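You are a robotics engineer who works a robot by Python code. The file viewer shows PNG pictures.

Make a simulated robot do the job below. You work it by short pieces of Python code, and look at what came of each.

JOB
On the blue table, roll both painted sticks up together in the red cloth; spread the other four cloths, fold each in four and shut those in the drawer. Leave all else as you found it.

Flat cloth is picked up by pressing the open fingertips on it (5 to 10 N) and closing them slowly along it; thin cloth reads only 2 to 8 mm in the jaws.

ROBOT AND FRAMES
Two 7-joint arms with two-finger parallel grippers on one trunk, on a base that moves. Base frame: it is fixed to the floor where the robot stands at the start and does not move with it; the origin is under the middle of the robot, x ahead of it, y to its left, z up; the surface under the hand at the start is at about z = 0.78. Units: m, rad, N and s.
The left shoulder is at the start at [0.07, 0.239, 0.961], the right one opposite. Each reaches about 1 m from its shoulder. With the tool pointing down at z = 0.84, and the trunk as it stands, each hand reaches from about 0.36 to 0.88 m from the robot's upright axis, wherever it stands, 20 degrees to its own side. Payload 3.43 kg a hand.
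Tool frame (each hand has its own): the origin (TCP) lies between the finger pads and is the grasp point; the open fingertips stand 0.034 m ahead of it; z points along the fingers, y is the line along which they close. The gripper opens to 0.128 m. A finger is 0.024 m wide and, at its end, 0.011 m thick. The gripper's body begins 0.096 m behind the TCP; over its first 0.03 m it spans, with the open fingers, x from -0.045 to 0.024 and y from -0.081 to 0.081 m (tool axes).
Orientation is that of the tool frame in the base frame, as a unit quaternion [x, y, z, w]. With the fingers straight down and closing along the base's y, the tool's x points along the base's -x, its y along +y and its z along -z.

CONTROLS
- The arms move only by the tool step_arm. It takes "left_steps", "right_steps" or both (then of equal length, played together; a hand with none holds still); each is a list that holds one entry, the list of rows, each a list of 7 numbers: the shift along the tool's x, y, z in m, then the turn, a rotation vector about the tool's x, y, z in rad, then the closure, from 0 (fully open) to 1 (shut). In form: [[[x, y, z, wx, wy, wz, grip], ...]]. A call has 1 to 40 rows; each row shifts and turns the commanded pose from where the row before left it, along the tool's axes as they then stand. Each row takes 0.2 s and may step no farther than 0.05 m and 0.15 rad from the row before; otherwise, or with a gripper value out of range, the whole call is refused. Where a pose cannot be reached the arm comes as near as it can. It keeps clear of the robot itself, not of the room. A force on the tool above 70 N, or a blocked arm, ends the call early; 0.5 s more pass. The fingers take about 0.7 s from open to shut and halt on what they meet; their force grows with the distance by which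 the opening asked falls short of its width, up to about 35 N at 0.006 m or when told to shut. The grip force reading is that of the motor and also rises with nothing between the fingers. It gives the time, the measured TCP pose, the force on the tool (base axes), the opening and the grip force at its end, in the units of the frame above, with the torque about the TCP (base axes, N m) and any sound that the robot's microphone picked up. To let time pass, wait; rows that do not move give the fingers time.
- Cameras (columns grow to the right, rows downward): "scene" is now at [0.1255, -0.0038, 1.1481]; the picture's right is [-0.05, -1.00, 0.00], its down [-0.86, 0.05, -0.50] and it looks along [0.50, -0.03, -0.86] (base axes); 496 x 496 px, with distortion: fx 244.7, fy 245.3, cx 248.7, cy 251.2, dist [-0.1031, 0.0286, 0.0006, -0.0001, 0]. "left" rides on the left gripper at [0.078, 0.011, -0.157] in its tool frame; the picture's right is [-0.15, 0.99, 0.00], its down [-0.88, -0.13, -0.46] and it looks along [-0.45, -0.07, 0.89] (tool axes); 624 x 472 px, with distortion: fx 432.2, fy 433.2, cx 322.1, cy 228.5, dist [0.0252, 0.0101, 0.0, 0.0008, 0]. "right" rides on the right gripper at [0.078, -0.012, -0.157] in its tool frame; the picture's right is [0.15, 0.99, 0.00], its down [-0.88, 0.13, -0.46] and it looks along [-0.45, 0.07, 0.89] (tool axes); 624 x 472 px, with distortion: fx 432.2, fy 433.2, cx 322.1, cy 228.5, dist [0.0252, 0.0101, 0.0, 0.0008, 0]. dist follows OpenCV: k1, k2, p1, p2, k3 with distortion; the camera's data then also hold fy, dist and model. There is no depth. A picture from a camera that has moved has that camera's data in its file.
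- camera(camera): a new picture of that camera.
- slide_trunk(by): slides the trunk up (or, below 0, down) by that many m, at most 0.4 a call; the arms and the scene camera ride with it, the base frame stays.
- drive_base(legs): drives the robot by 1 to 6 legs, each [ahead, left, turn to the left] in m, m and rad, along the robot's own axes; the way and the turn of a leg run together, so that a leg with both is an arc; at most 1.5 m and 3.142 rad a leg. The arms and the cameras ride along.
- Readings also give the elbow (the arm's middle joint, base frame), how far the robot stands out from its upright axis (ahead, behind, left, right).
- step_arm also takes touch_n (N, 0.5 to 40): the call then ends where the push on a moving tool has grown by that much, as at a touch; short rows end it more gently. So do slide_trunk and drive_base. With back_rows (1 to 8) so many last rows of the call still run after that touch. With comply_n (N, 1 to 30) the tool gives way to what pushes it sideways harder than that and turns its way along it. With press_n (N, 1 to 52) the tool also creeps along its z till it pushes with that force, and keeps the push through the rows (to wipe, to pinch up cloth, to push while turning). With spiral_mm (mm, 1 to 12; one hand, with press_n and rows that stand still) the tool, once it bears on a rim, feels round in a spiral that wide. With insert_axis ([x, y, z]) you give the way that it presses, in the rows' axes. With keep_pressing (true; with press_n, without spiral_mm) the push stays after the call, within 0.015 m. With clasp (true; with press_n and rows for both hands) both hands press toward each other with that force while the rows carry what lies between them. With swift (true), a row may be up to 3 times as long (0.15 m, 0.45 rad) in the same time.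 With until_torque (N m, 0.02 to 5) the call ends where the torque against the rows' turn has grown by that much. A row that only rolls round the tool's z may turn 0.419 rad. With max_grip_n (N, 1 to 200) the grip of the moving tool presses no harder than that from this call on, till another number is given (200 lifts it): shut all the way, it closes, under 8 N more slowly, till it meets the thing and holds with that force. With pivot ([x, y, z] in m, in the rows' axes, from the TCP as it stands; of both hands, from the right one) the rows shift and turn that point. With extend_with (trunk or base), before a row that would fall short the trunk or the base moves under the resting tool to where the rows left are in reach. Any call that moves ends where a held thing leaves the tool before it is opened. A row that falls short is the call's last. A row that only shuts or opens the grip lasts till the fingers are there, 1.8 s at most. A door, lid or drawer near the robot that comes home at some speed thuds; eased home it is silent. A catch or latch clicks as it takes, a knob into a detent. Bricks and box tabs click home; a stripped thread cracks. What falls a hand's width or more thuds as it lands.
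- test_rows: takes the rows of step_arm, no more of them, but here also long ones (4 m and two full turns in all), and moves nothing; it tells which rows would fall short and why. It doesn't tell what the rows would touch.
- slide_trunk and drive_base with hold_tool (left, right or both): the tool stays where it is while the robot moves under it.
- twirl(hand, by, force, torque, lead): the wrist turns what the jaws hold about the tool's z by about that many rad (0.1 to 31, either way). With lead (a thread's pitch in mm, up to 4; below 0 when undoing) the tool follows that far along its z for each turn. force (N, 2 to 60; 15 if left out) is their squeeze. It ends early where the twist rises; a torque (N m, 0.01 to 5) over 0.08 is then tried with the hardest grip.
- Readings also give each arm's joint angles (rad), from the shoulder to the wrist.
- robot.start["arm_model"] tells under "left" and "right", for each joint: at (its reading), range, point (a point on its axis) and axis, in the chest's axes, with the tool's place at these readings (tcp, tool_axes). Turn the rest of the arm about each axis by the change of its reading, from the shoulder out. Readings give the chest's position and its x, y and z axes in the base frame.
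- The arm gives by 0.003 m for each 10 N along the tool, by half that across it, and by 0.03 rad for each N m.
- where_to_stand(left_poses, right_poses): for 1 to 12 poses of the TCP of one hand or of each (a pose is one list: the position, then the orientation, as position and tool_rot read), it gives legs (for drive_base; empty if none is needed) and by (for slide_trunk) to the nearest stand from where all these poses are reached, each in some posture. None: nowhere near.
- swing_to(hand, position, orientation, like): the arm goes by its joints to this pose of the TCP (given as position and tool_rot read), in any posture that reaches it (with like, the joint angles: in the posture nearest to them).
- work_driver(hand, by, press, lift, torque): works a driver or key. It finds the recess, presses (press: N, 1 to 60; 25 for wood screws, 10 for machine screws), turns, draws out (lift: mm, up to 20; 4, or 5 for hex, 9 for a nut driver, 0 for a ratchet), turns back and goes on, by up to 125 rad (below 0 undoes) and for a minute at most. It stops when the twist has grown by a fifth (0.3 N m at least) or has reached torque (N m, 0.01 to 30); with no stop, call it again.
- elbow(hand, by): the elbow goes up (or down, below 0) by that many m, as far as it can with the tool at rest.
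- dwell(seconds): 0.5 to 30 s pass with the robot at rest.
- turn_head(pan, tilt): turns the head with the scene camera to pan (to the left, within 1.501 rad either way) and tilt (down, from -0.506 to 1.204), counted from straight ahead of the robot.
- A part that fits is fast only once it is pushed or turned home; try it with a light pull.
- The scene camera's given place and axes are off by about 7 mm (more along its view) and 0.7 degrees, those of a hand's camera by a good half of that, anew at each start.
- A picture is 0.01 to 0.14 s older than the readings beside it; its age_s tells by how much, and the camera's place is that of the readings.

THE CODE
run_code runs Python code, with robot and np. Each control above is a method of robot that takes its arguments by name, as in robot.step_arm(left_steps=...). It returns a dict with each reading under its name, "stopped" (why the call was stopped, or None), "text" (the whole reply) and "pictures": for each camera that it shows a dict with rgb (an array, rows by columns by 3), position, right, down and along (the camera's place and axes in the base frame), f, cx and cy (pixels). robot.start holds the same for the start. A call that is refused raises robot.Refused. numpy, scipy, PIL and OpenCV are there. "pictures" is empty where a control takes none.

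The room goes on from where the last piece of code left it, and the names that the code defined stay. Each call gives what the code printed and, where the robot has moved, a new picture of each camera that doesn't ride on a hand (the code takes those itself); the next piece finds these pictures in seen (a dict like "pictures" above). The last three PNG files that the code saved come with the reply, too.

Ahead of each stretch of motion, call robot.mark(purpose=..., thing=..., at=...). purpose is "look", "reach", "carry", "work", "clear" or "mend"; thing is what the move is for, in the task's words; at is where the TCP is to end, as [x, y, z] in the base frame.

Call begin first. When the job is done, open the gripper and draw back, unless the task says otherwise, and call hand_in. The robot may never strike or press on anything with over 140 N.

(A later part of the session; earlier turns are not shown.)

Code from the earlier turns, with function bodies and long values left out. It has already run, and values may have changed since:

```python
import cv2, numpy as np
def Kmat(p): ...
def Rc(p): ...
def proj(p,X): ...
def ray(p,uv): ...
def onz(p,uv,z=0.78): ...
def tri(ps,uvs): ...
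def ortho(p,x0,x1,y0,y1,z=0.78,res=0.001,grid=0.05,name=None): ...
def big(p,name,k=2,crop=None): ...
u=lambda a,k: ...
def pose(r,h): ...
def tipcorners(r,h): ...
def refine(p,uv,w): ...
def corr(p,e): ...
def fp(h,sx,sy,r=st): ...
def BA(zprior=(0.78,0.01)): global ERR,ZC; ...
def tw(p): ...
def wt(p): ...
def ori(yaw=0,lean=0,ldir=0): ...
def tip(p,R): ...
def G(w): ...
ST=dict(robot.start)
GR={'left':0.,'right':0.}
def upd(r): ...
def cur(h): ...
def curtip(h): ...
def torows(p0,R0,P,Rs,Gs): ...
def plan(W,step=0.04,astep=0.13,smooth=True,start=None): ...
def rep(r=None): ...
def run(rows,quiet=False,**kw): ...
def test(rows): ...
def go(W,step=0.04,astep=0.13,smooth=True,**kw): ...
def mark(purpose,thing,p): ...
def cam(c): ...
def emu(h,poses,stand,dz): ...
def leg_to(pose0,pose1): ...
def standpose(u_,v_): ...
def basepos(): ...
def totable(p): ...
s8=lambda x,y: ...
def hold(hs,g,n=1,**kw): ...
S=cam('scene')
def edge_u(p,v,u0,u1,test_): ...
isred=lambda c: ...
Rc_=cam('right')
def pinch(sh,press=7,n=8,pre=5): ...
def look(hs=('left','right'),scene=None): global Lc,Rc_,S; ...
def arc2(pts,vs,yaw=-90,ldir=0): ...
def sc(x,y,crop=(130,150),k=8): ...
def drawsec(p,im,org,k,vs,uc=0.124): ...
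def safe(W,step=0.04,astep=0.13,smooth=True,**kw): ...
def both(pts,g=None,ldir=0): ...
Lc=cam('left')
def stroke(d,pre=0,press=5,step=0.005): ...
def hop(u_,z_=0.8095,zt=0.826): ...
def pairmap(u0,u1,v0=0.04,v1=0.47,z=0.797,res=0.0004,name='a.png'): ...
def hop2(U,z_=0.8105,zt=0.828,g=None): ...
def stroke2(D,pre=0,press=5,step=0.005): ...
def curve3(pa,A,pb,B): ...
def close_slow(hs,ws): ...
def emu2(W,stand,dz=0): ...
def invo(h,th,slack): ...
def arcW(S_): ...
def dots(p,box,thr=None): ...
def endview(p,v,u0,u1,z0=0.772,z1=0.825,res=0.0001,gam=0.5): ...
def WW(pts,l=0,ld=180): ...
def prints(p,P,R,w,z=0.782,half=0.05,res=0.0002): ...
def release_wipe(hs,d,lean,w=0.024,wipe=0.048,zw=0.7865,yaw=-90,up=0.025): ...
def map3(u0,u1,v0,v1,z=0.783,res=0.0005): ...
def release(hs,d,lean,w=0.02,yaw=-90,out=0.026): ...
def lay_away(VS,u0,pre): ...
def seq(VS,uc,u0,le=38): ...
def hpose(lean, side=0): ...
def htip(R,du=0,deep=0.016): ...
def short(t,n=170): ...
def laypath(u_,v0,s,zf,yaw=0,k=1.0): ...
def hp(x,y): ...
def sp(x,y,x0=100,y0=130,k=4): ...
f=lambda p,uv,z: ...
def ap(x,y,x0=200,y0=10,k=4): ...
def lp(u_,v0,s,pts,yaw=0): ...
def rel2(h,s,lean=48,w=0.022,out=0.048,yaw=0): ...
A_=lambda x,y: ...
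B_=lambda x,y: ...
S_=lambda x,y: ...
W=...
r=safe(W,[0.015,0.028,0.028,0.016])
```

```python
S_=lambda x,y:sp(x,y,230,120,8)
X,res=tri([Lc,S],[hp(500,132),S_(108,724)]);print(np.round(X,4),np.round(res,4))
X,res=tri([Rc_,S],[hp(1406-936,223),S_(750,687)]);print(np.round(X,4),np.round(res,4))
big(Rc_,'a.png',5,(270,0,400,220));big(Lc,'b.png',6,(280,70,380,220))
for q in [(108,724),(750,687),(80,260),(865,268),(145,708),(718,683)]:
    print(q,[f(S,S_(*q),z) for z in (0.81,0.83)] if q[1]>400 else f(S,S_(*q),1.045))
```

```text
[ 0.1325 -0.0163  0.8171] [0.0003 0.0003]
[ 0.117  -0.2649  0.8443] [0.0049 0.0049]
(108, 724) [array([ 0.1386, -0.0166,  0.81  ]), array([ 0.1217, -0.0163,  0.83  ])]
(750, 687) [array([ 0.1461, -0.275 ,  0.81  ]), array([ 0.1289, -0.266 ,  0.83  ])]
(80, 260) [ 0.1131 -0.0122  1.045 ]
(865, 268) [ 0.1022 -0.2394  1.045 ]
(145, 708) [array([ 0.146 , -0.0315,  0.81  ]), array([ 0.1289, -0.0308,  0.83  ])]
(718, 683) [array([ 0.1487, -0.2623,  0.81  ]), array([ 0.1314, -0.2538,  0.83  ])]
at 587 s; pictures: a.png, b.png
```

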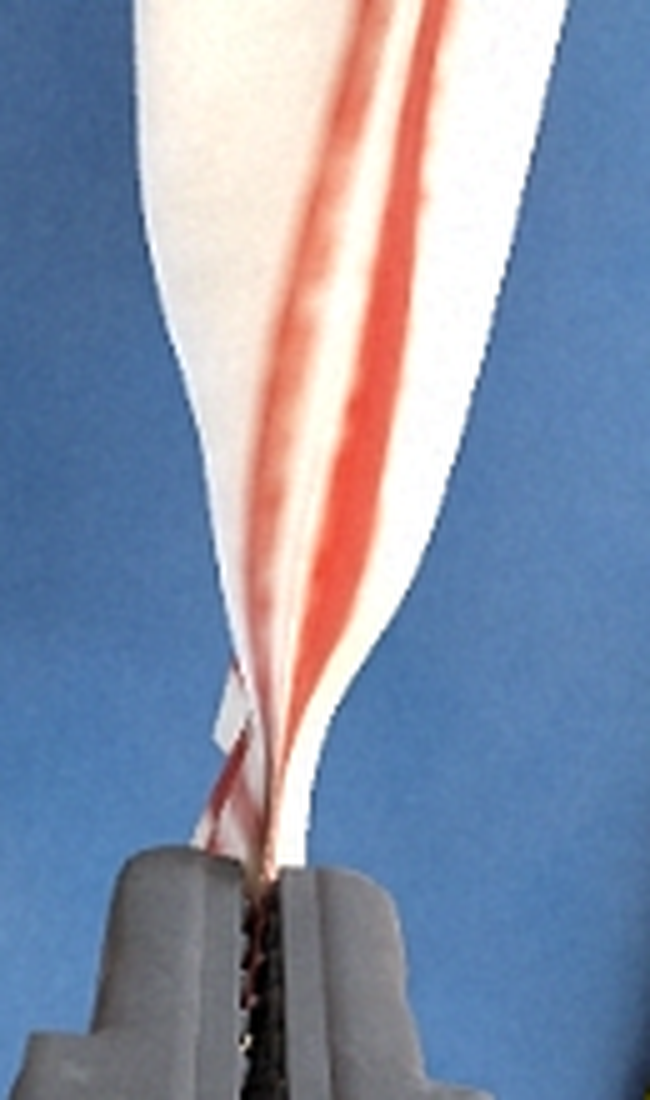

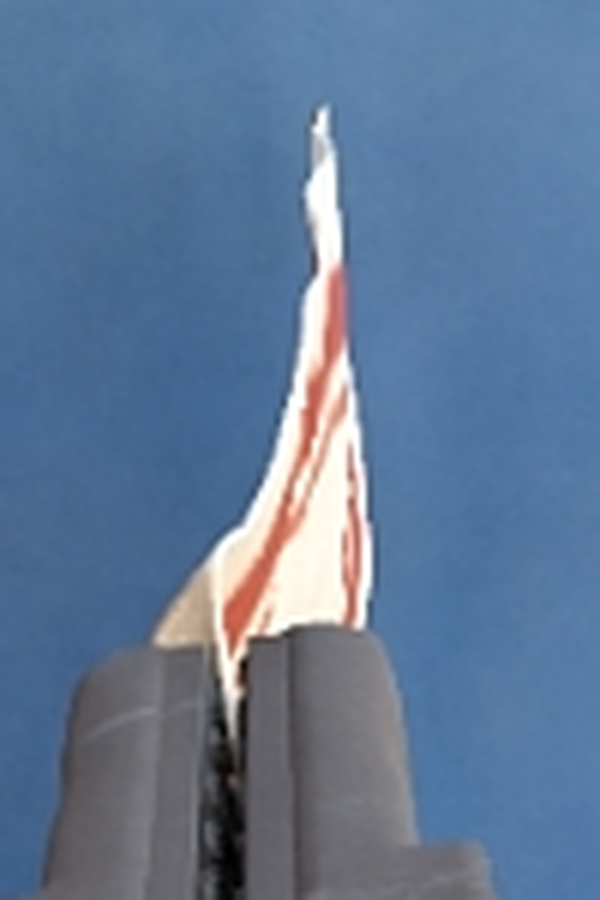

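```python
mark('mend','white cloth',[0.21,-0.03,0.865])
pts=[(0.085,1.035),(0.05,1.022),(0.042,1.008),(0.052,0.995),(0.083,0.975),(0.13,0.94),(0.175,0.90),(0.212,0.866)]
W={'left':[([u_,-0.03,z_],ori(-90),None) for u_,z_ in pts],'right':[([u_,-0.241,z_-0.017],ori(-90),None) for u_,z_ in pts]}
r=safe(W,[0.012,0.012,0.006,0.007,0.013,0.018,0.018,0.015])
look(scene=(230,160,350,260,9))
map3(0.0,0.26,-0.30,0.03,0.782,0.0006)
```

```text
l tip [ 0.2126 -0.03    0.8662] z [ 0.01 -0.01 -1.  ] y [1.   0.01 0.01] F [-0.3 -0.3  0.6] open 0.0016 gf 35.0
r tip [ 0.2122 -0.2405  0.8485] z [ 0. -0. -1.] y [ 1. -0.  0.] F [ 0.5 -0.5  0.3] open 0.0018 gf 34.4
t=592.6
at 593 s; pictures: scene, h.png, s.png, a.png
```

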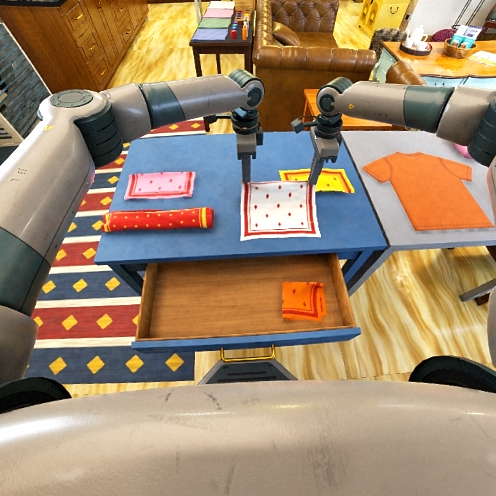

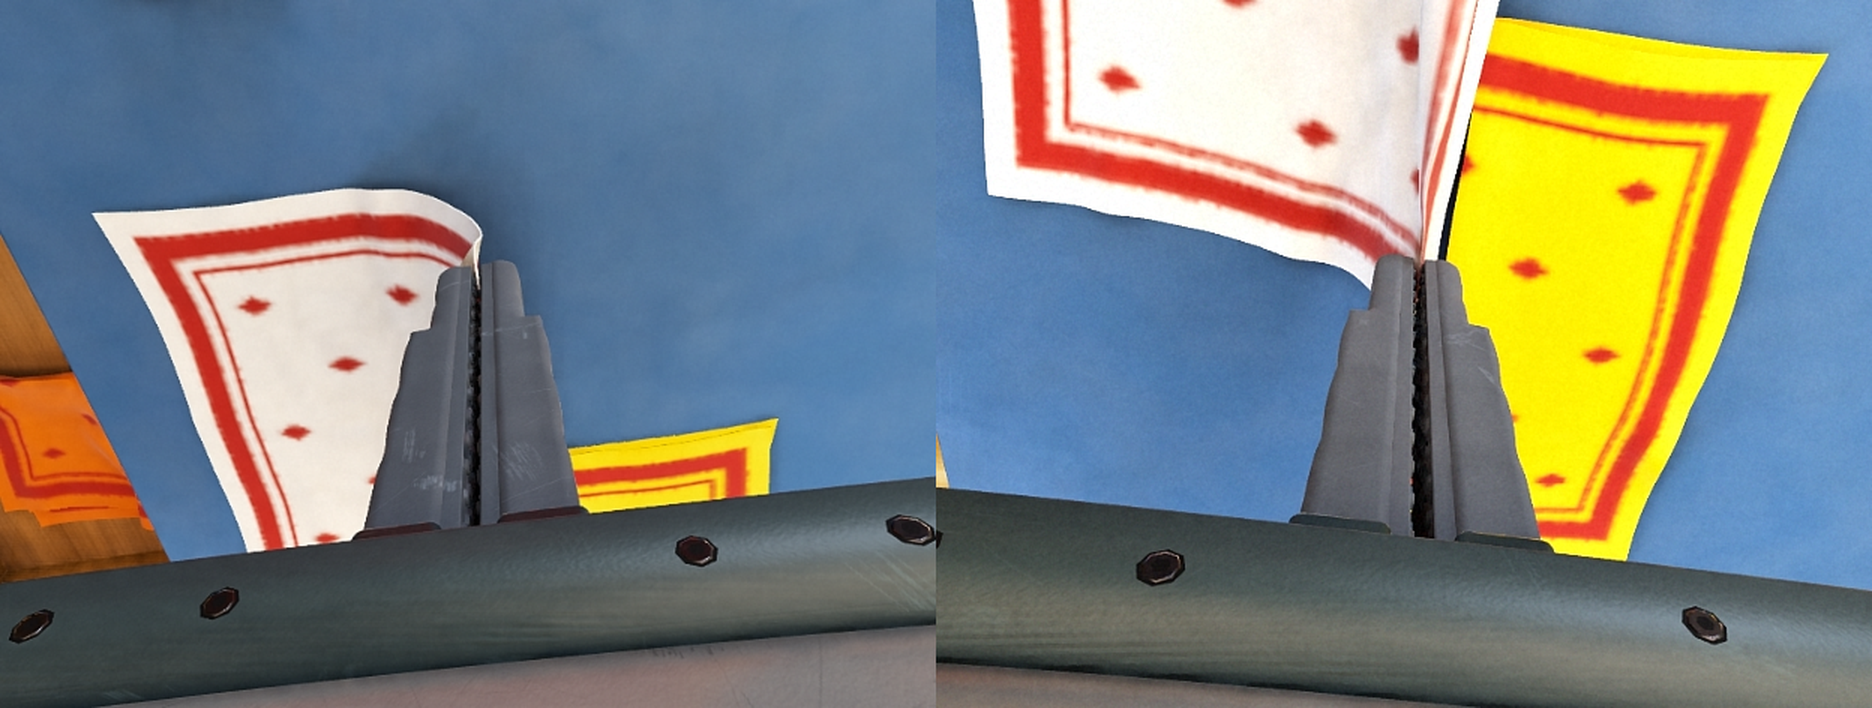

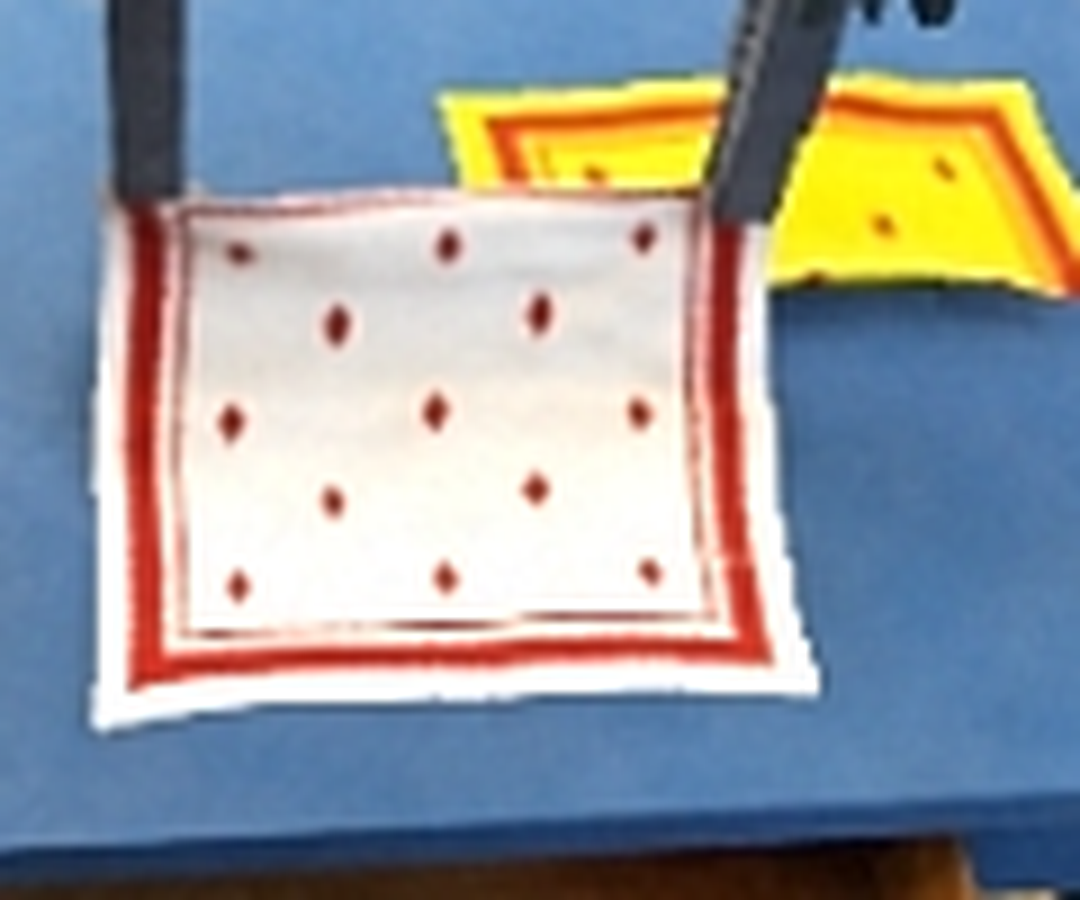

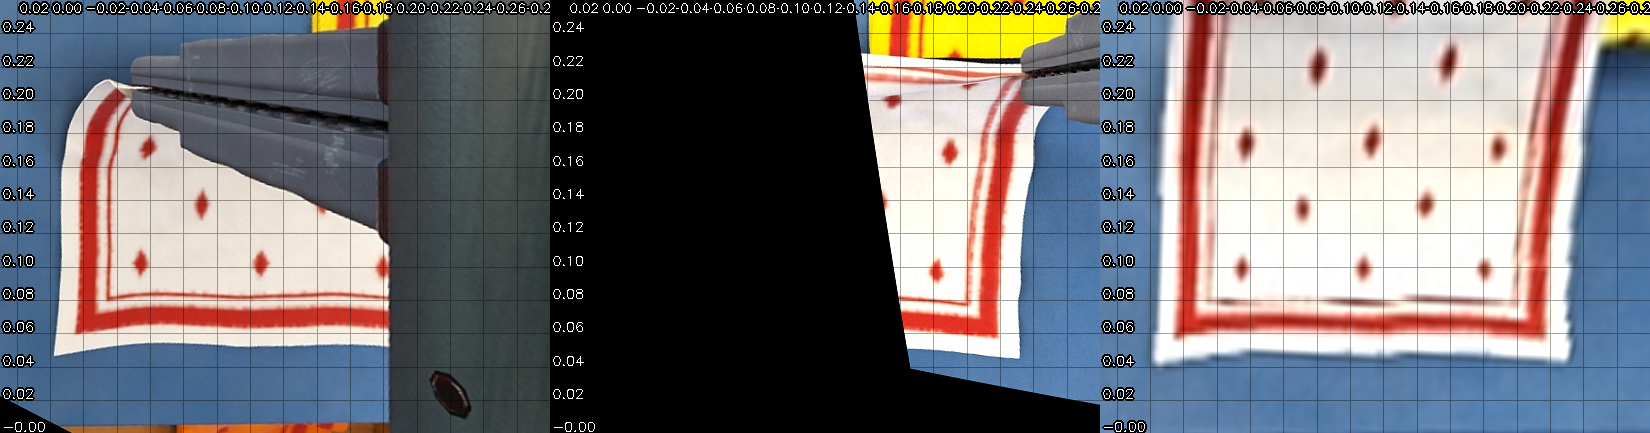

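```python
mark('work','white cloth',[0.069,-0.021,0.7935])
def arc(r0,r1,v0,v1):
    A=[(88,0.0,5),(118,0.2,16),(143,0.45,27),(161,0.75,34),(173.5,1.0,38)];out=[]
    for i,(a,t,l) in enumerate(A):
        r_=r0+(r1-r0)*t;out.append(([0.171+r_*np.cos(np.radians(a)),v0+(v1-v0)*min(1,(i+1)/3),0.783+r_*np.sin(np.radians(a))],ori(-90,l,180),None))
    return out
W={'left':arc(0.091,0.1025,-0.03,-0.021),'right':arc(0.074,0.0875,-0.241,-0.232)}
W['right'][-1][0][2]=0.7945
print([np.round(w[0],3) for w in W['left']],[np.round(w[0],3) for w in W['right']])
r=safe(W,[0.016,0.018,0.017,0.014,0.009],0.1)
look(scene=(230,180,350,270,9))
```

```text
[array([ 0.174, -0.027,  0.874]), array([ 0.127, -0.024,  0.865]), array([ 0.094, -0.021,  0.841]), array([ 0.077, -0.021,  0.815]), array([ 0.069, -0.021,  0.795])] [array([ 0.174, -0.238,  0.857]), array([ 0.135, -0.235,  0.851]), array([ 0.107, -0.232,  0.831]), array([ 0.091, -0.232,  0.81 ]), array([ 0.084, -0.232,  0.794])]
l tip [ 0.0692 -0.0201  0.7949] z [ 0.62  0.   -0.79] y [ 0.79 -0.    0.62] F [-0.2 -0.8  1.6] open 0.0016 gf 35.0
r tip [ 0.0838 -0.2323  0.7945] z [ 0.61  0.   -0.79] y [0.79 0.   0.61] F [-0.8 -2.1 -1.2] open 0.0018 gf 34.8
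t=596.3
at 596 s; pictures: scene, h.png, s.png
```

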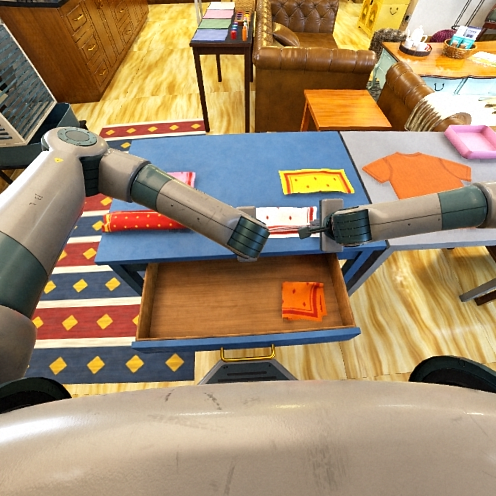

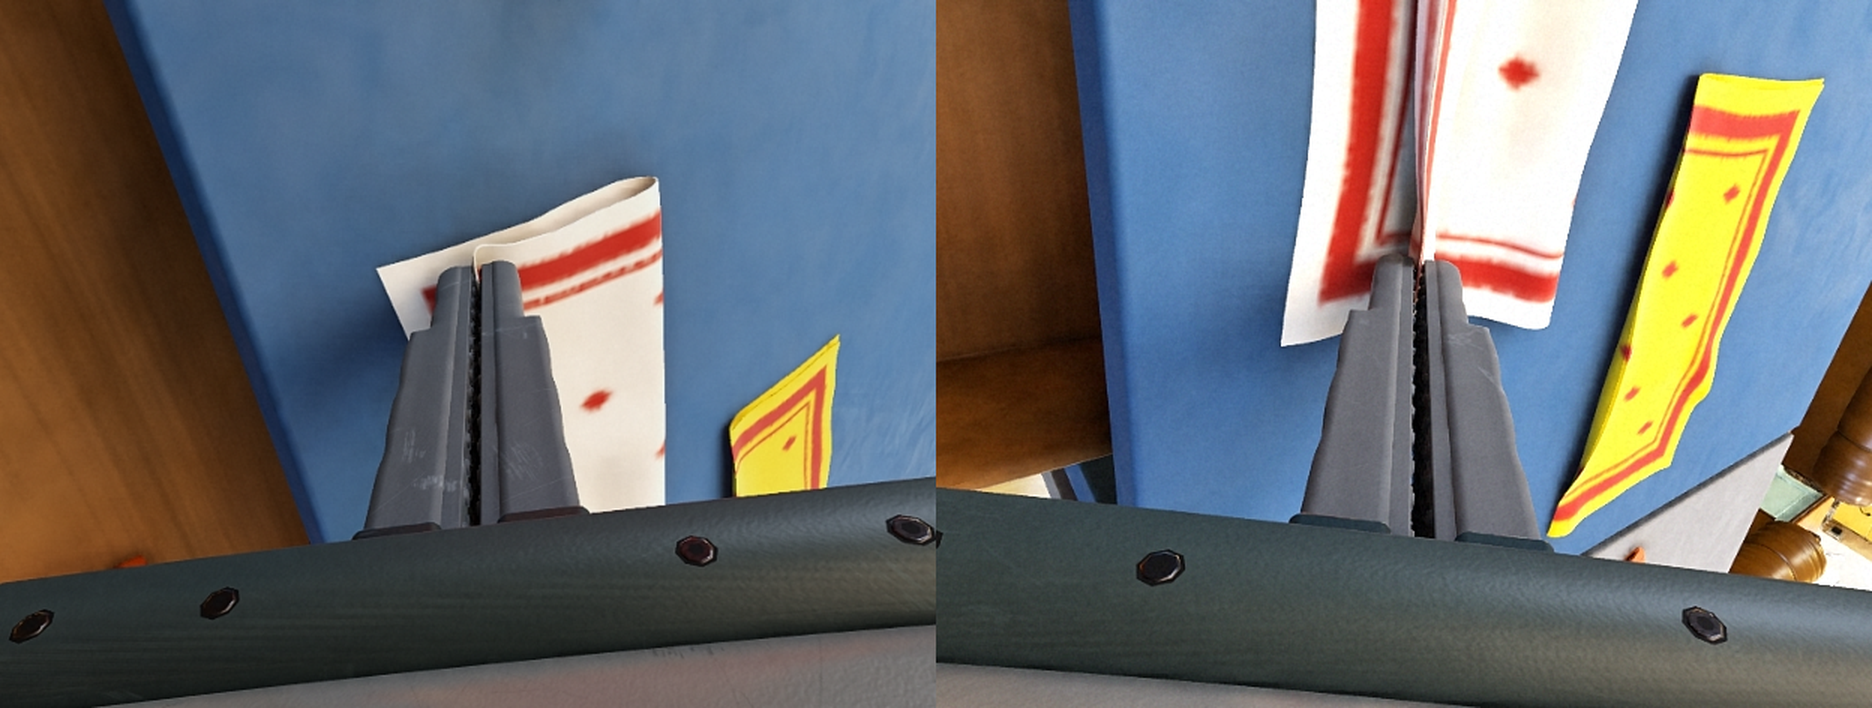

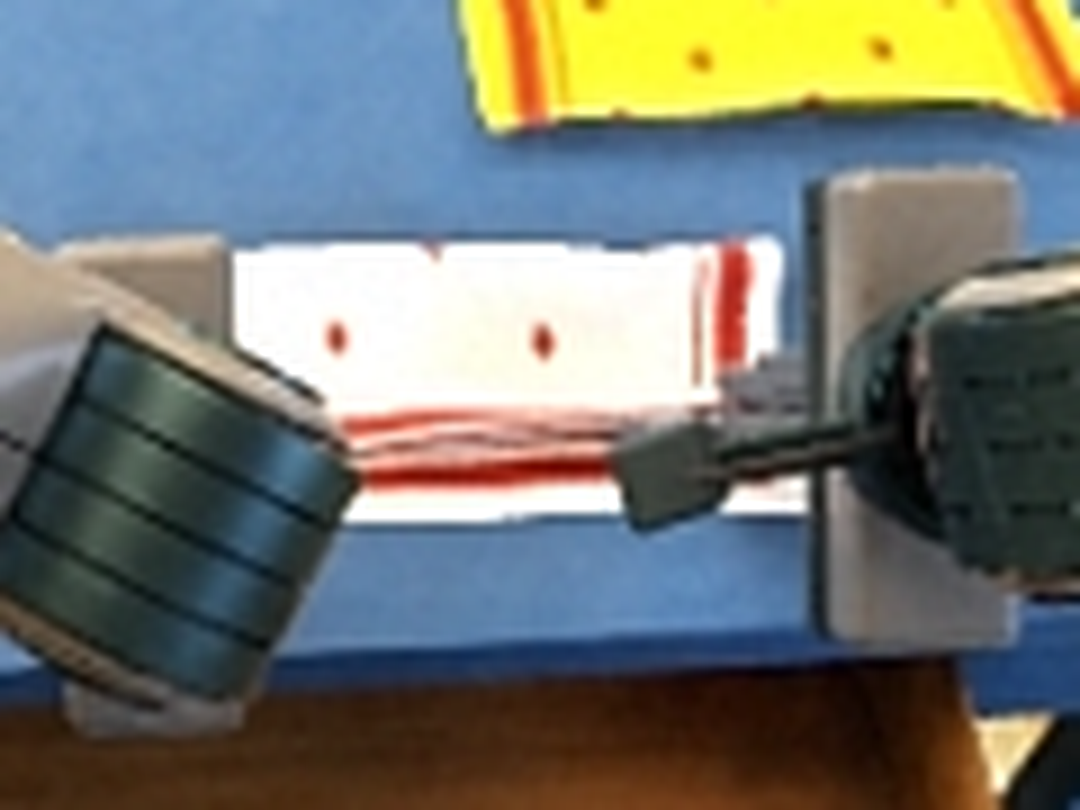

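```python
W,st=release_wipe(['left','right'],(-1,0),38,w=0.026,wipe=0.056,zw=0.786,up=0.04)
mark('clear','white cloth',W['left'][-1][0])
r=safe(W,st,0.12)
look(scene=(230,180,350,270,9))
map3(0.0,0.22,-0.30,0.03,0.783,0.0006)
```

```text
l tip [ 0.0113 -0.0197  0.8256] z [-0.  0. -1.] y [ 1.  0. -0.] F [-0.1 -0.1 -0.3] open 0.026 gf 0.0
r tip [ 0.0258 -0.2325  0.8262] z [ 0.01  0.   -1.  ] y [1.   0.   0.01] F [ 0.3 -0.4  0.1] open 0.0258 gf 0.0
t=600.3
at 600 s; pictures: scene, h.png, s.png, a.png
```

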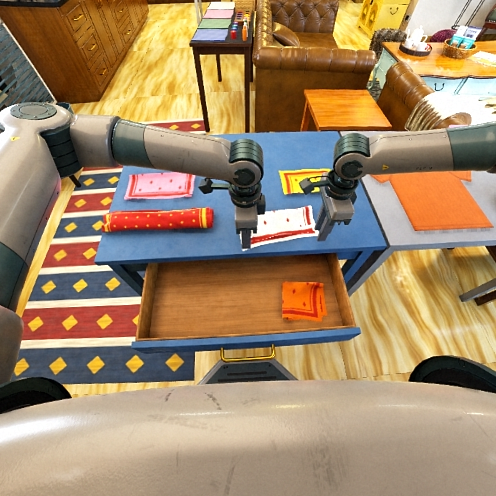

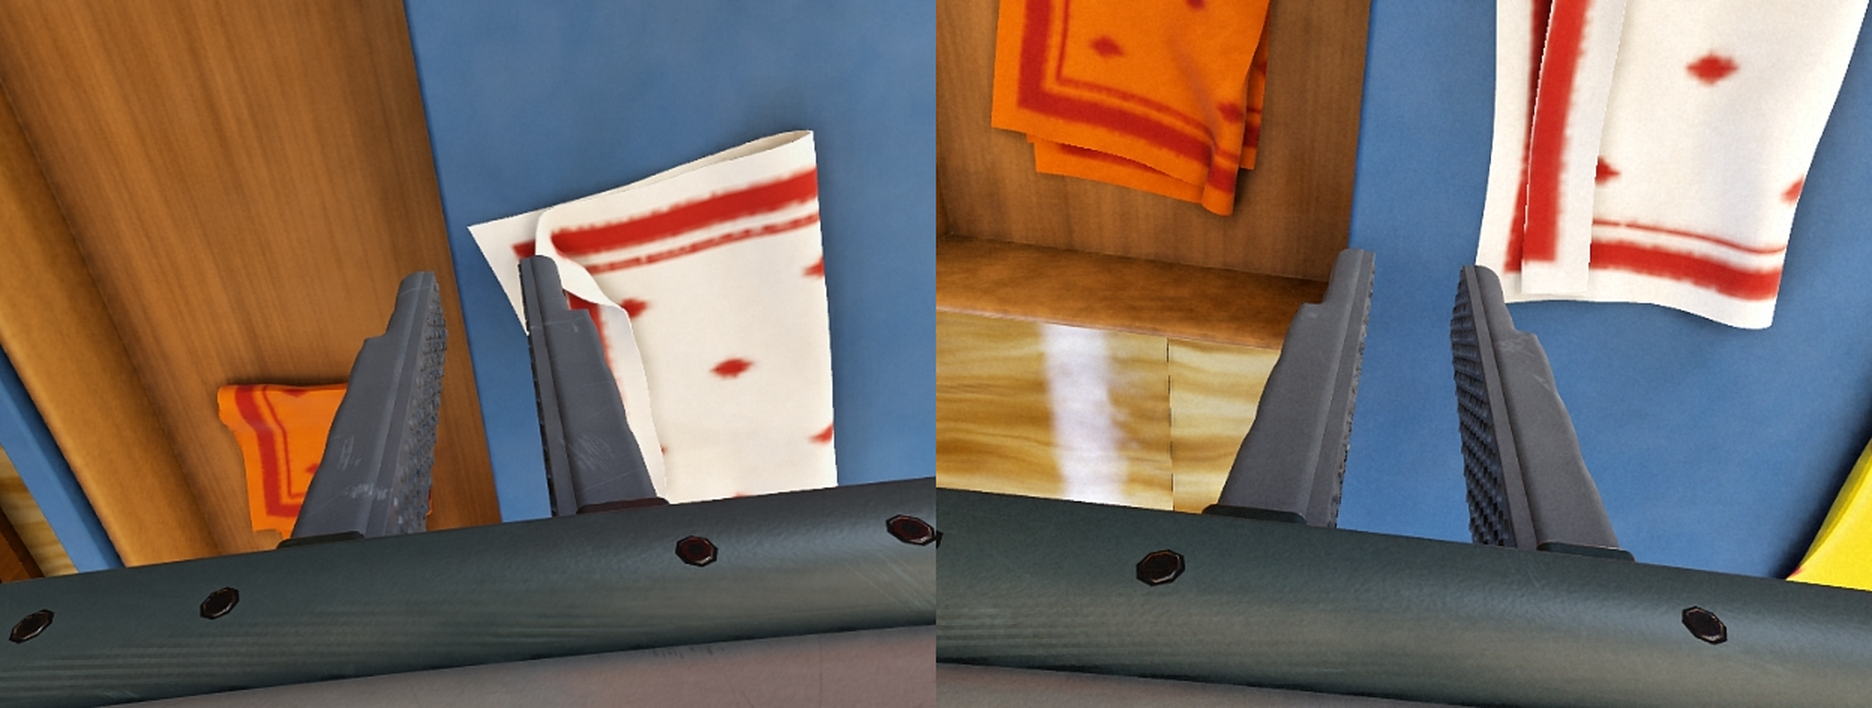

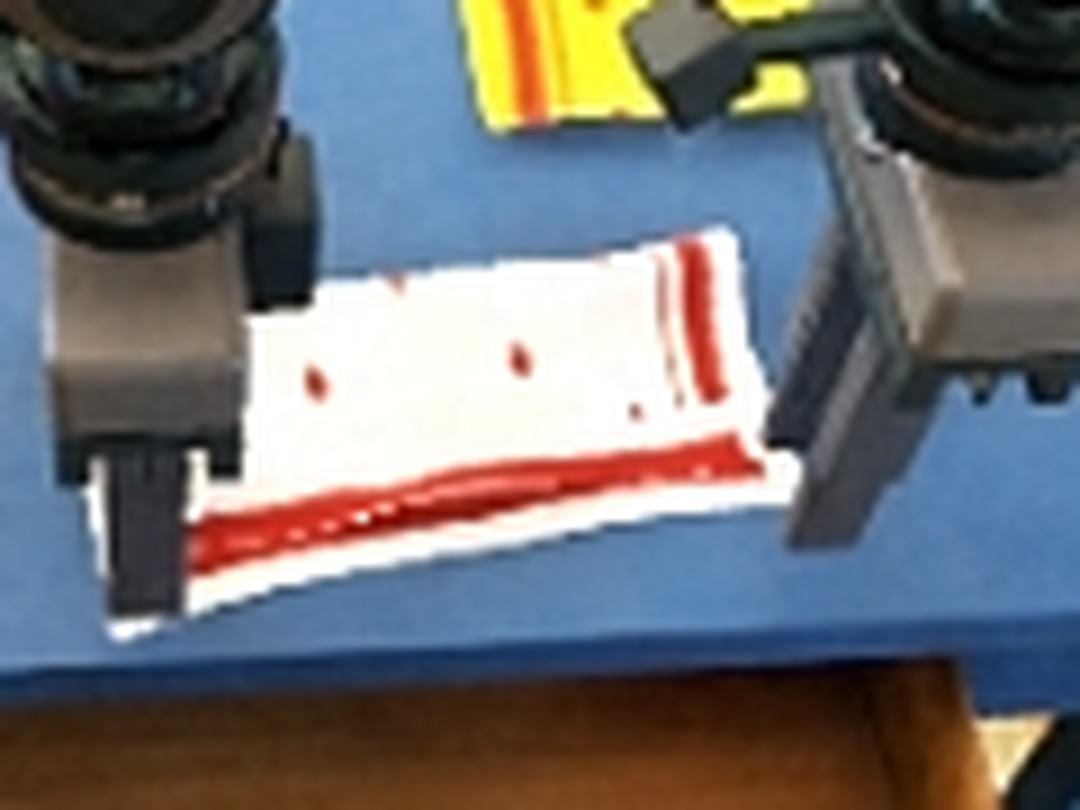

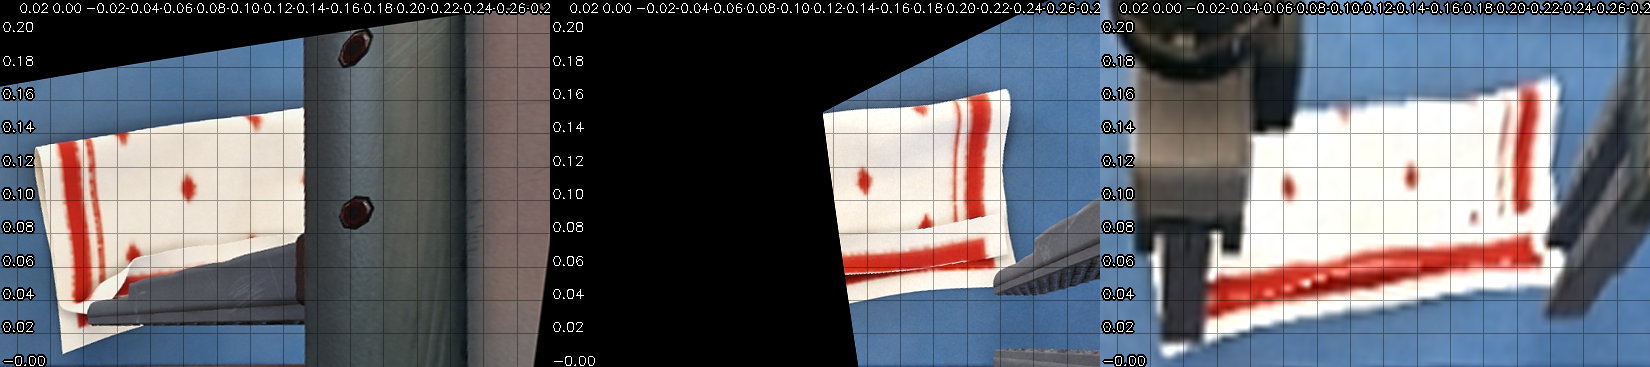

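```python
ortho(Lc,-0.01,0.17,-0.14,0.03,0.785,0.00018,0.01,'a.png')
ortho(Rc_,0.02,0.18,-0.27,-0.12,0.785,0.00018,0.01,'b.png')
big(Lc,'s.png',8,(300,120,450,260))
```

```text
at 600 s; pictures: a.png, b.png, s.png
```

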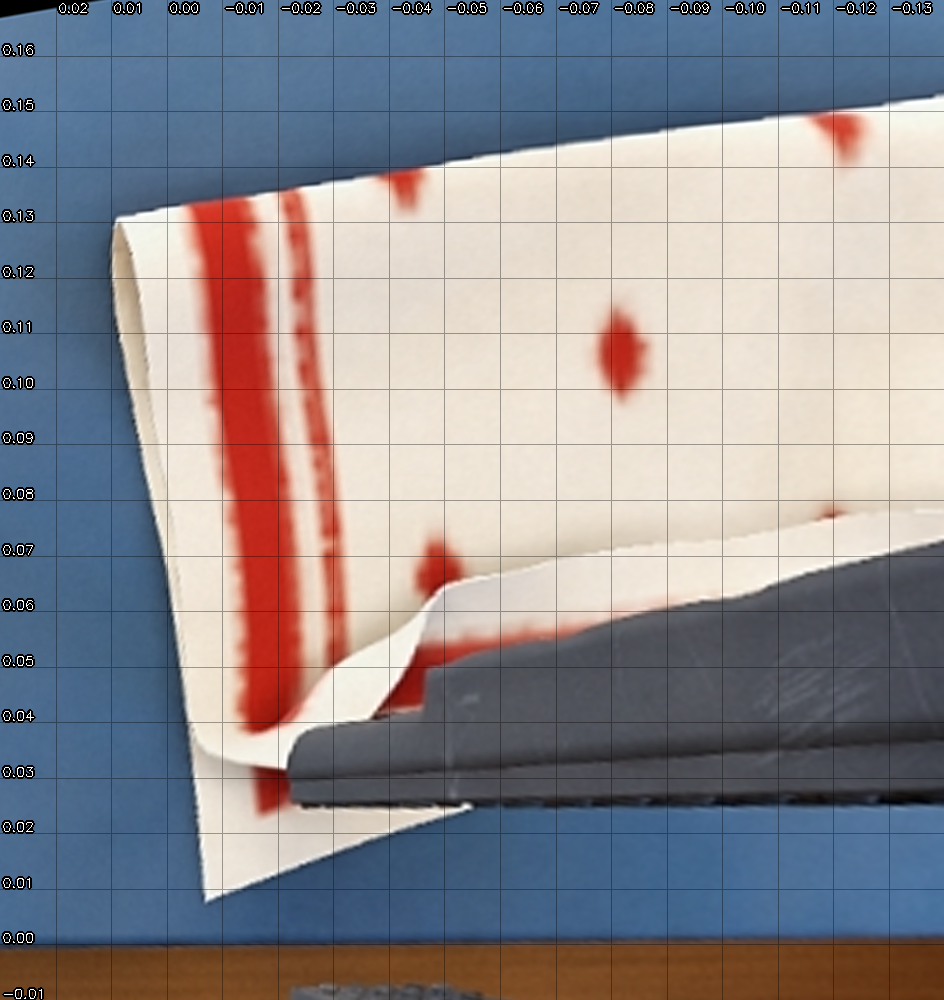

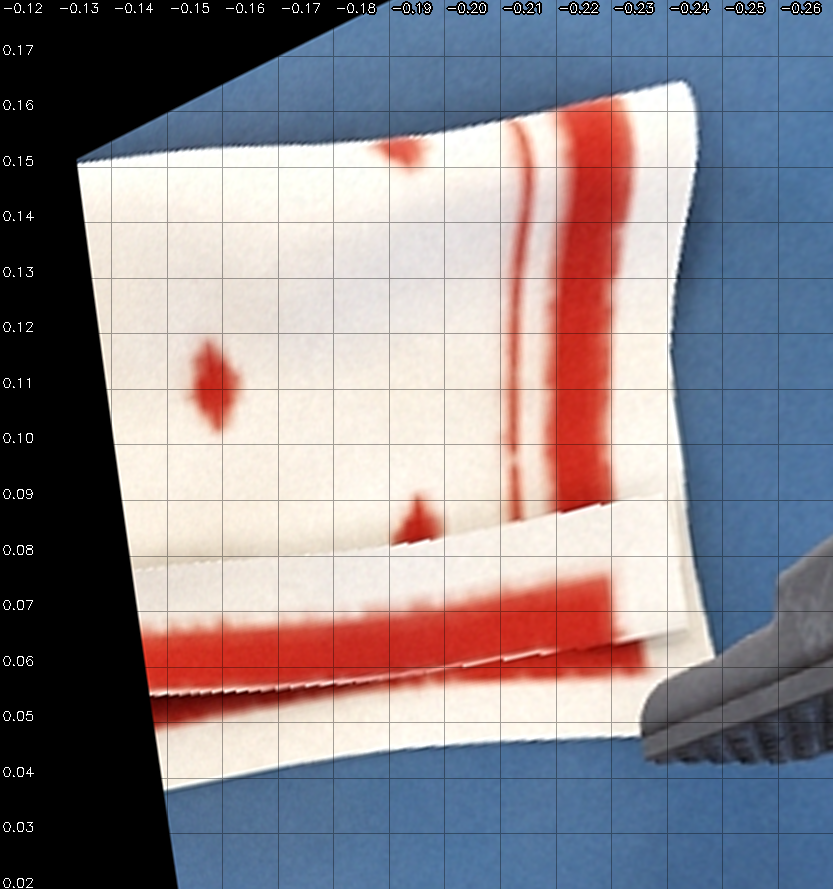

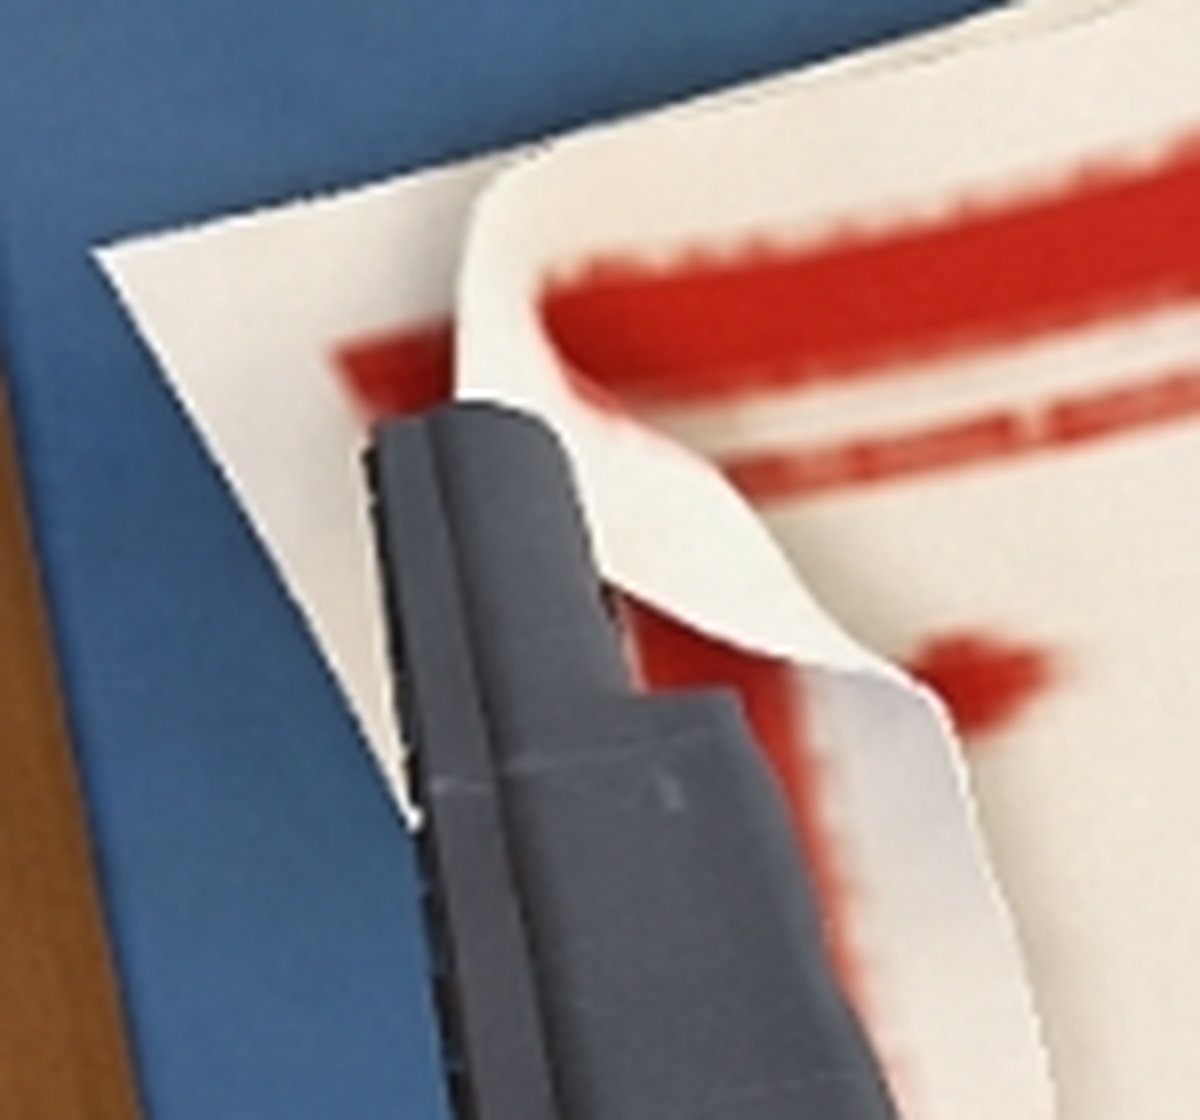

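```python
def spread1(w1,press=3,n=10,pre=3,dirn=-1):
    """open the jaws under a light press, one finger staying put; the TCP goes along the tool's y times dirn"""
    rows={}
    for h,w in w1.items():
        g0=GR[h];w0=ST[h+'_opening'];dy=dirn*(w-w0)/2/n
        rows[h]=[[0,0,0,0,0,0,g0]]*pre+[[0,float(dy),0,0,0,0,float(g0+(G(w)-g0)*(i+1)/n)] for i in range(n)]
    r=run(rows,press_n=press);rep(r);return r
Ry=ori(-82);g=G(0.02)
PL=np.array([0.086,-0.032]);PR=np.array([0.100,-0.221])
mark('mend','white cloth',[*PL,0.782])
W={'left':[([0.06,-0.029,0.822],ori(-85),g),([*PL,0.805],Ry,g),([*PL,0.784],Ry,g)],'right':[([0.075,-0.225,0.822],ori(-85),g),([*PR,0.805],Ry,g),([*PR,0.7845],Ry,g)]}
r=safe(W,[0.025,0.018,0.009])
if r:
    spread1({'left':0.083,'right':0.076})
look(scene=(230,180,350,270,9))
```

```text
l tip [ 0.0858 -0.033   0.7848] z [ 0.  0. -1.] y [0.99 0.13 0.  ] F [-0.1  0.   0.5] open 0.02 gf 0.0
r tip [ 0.0994 -0.2211  0.7843] z [-0.01 -0.   -1.  ] y [ 0.99  0.14 -0.01] F [ 0.2 -0.1  0.5] open 0.0198 gf 0.0
t=602.5
  t=605.6 left joints allow a turn about the tool's z of: [2.967, -2.967] | right joints allow a turn about the tool's z of: [3.491, -2.443]
l tip [ 0.0556 -0.0367  0.7818] z [-0.  0. -1.] y [0.99 0.13 0.  ] F [ 1.3 -0.7  3. ] open 0.0826 gf 0.0
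r tip [ 0.0729 -0.2247  0.7821] z [ 0.   -0.01 -1.  ] y [ 0.99  0.14 -0.  ] F [0.8 0.  3.3] open 0.0757 gf 0.1
at 606 s; pictures: scene, h.png, s.png
```

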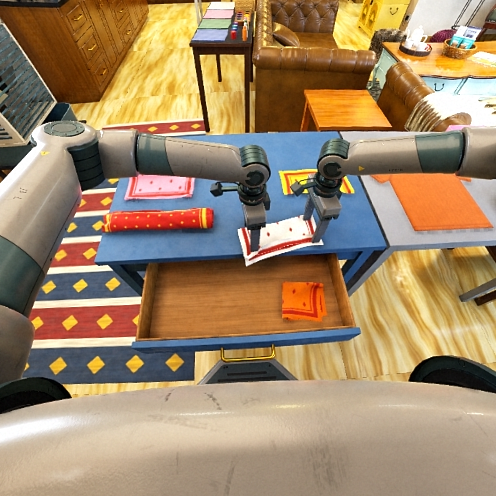

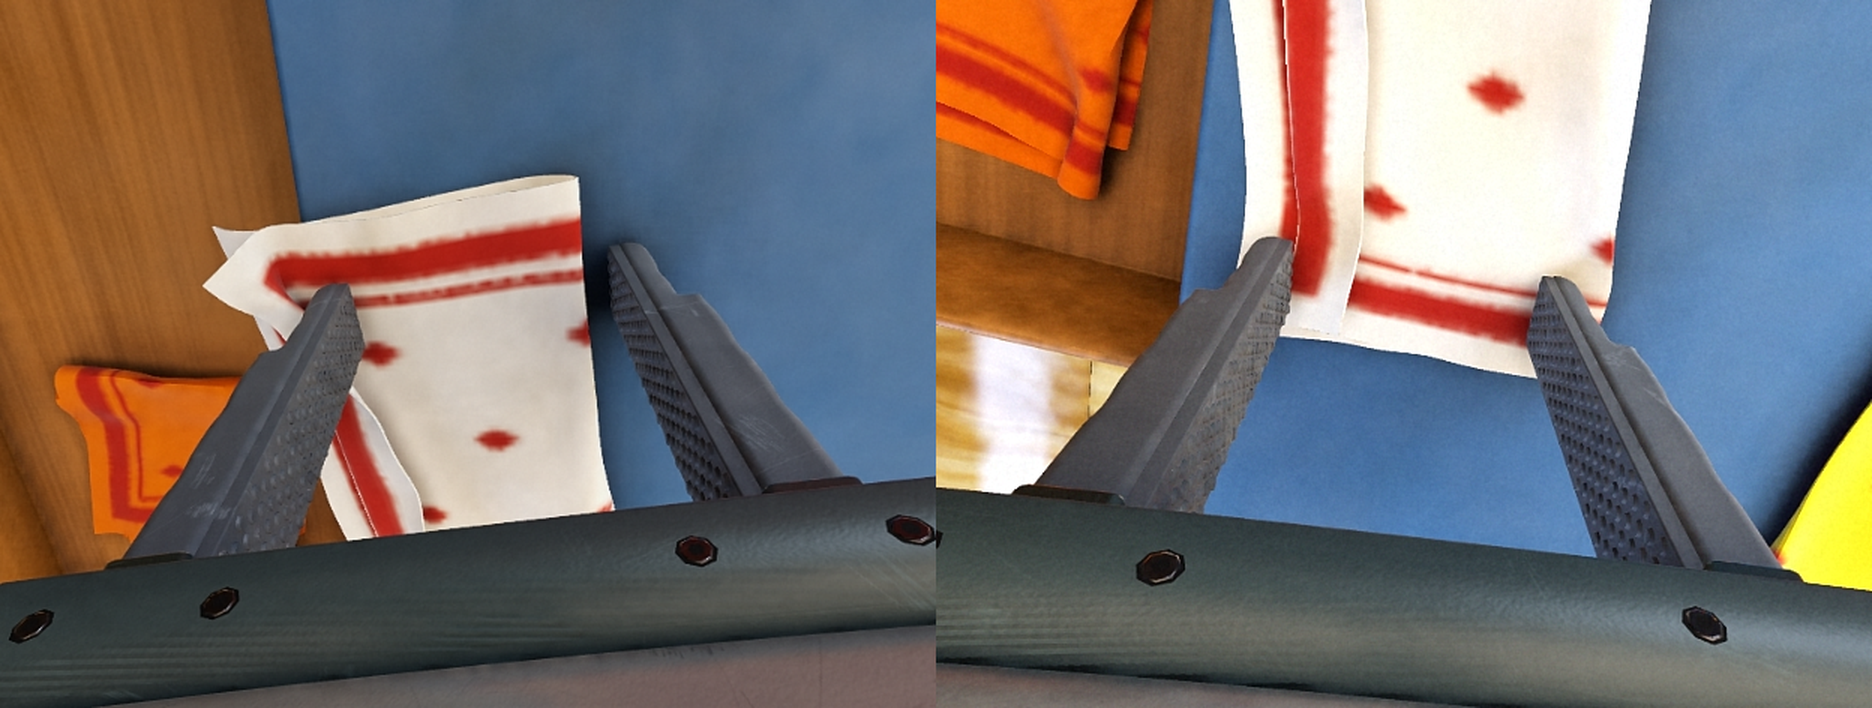

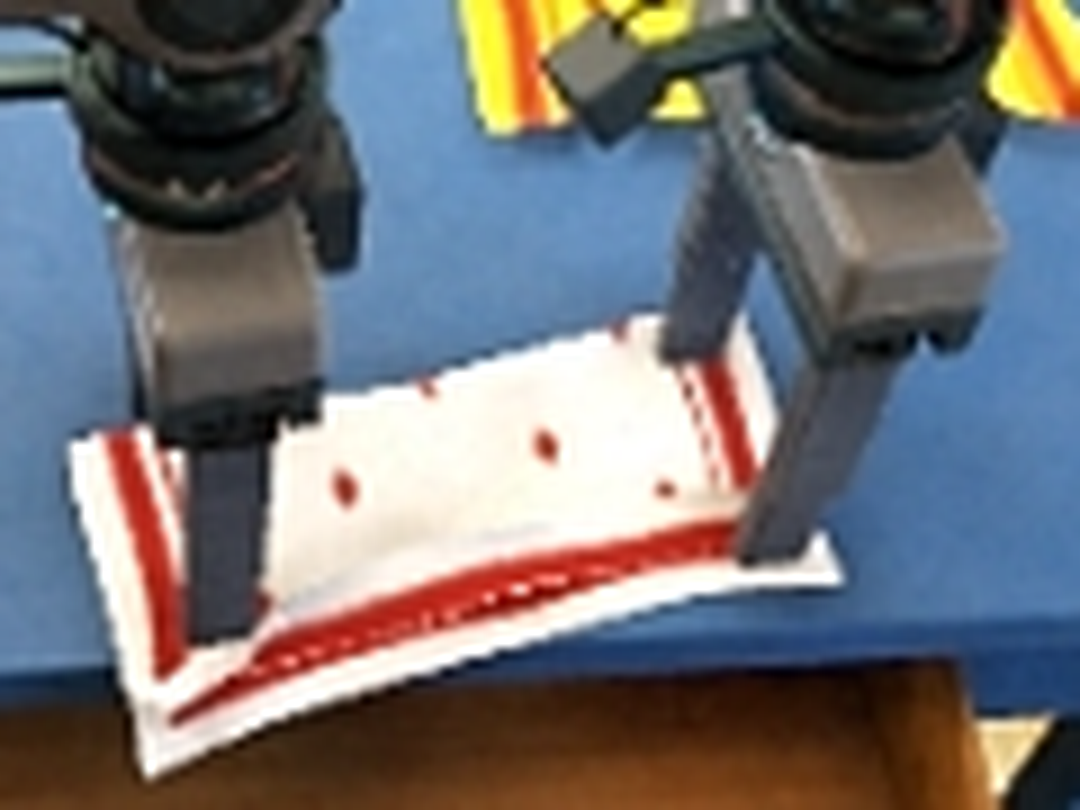

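```python
rep()
print('L crease',[f(Lc,hp(*q),0.785)[:2] for q in [(579,178),(583,260),(591,350),(603,470)]])
print('R crease',[f(Rc_,hp(q[0]-936,q[1]),0.785)[:2] for q in [(1650,2),(1632,100),(1617,220),(1604,315)]])
print('scene',[f(S,sp(*q,230,180,9),0.786)[:2] for q in [(70,440),(425,380),(742,312)]])
print('R side',[f(Rc_,hp(q[0]-936,q[1]),0.784)[:2] for q in [(1530,376),(1400,352),(1290,338)]])
```

```text
l tip [ 0.0556 -0.0367  0.7818] z [-0.  0. -1.] y [0.99 0.13 0.  ] F [ 1.3 -0.7  3. ] open 0.0826 gf 0.0
r tip [ 0.0729 -0.2247  0.7821] z [ 0.   -0.01 -1.  ] y [ 0.99  0.14 -0.  ] F [0.8 0.  3.3] open 0.0757 gf 0.1
L crease [array([0.0849, 0.0024]), array([ 0.0876, -0.0228]), array([ 0.092 , -0.0543]), array([ 0.0995, -0.104 ])]
R crease [array([ 0.1061, -0.1326]), array([ 0.1116, -0.1546]), array([ 0.1213, -0.1857]), array([ 0.13  , -0.2146])]
scene [array([0.0858, 0.0038]), array([ 0.1054, -0.1216]), array([ 0.1307, -0.2401])]
R side [array([ 0.116 , -0.2421]), array([ 0.0725, -0.2455]), array([ 0.0374, -0.2504])]
at 606 s; pictures: none, as the robot has not moved
```

```python
nL=np.array([np.cos(np.radians(8)),np.sin(np.radians(8)),0]);nR=np.array([np.cos(np.radians(16)),np.sin(np.radians(16)),0])
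cL=np.array([0.0877,-0.024,0])-0.002*nL;cR=np.array([0.129,-0.213,0])-0.002*nR
g=G(0.03);Z=lambda z:np.array([0,0,z])
eL=curtip('left');eR=curtip('right')
mark('mend','white cloth',cL+Z(0.782))
W={'left':[(eL+Z(0.02),None,None),(cL+Z(0.808),ori(-82),g),(cL+Z(0.797),ori(-82),g)],'right':[(eR+Z(0.02),None,None),(cR+Z(0.808),ori(-74),g),(cR+Z(0.797),ori(-74),g)]}
r=safe(W,[0.01,0.014,0.008])
look()
print('L crease',[np.round(np.array(proj(Lc,cL+0.002*nL+Z(0.785))).ravel()*1.5)],'R',[np.round(np.array(proj(Rc_,cR+0.002*nR+Z(0.785))).ravel()*1.5+[936,0])])
```

```text
l tip [ 0.0857 -0.0241  0.796 ] z [-0. -0. -1.] y [ 0.99  0.14 -0.  ] F [-0.3  0.   1.1] open 0.0317 gf 0.0
r tip [ 0.1261 -0.2137  0.7959] z [-0.  0. -1.] y [ 0.96  0.27 -0.  ] F [ 0.1 -0.2  0.2] open 0.0315 gf 0.1
t=608.0
L crease [array([487., 285.])] R [array([1426.,  282.])]
at 608 s; pictures: scene, h.png
```

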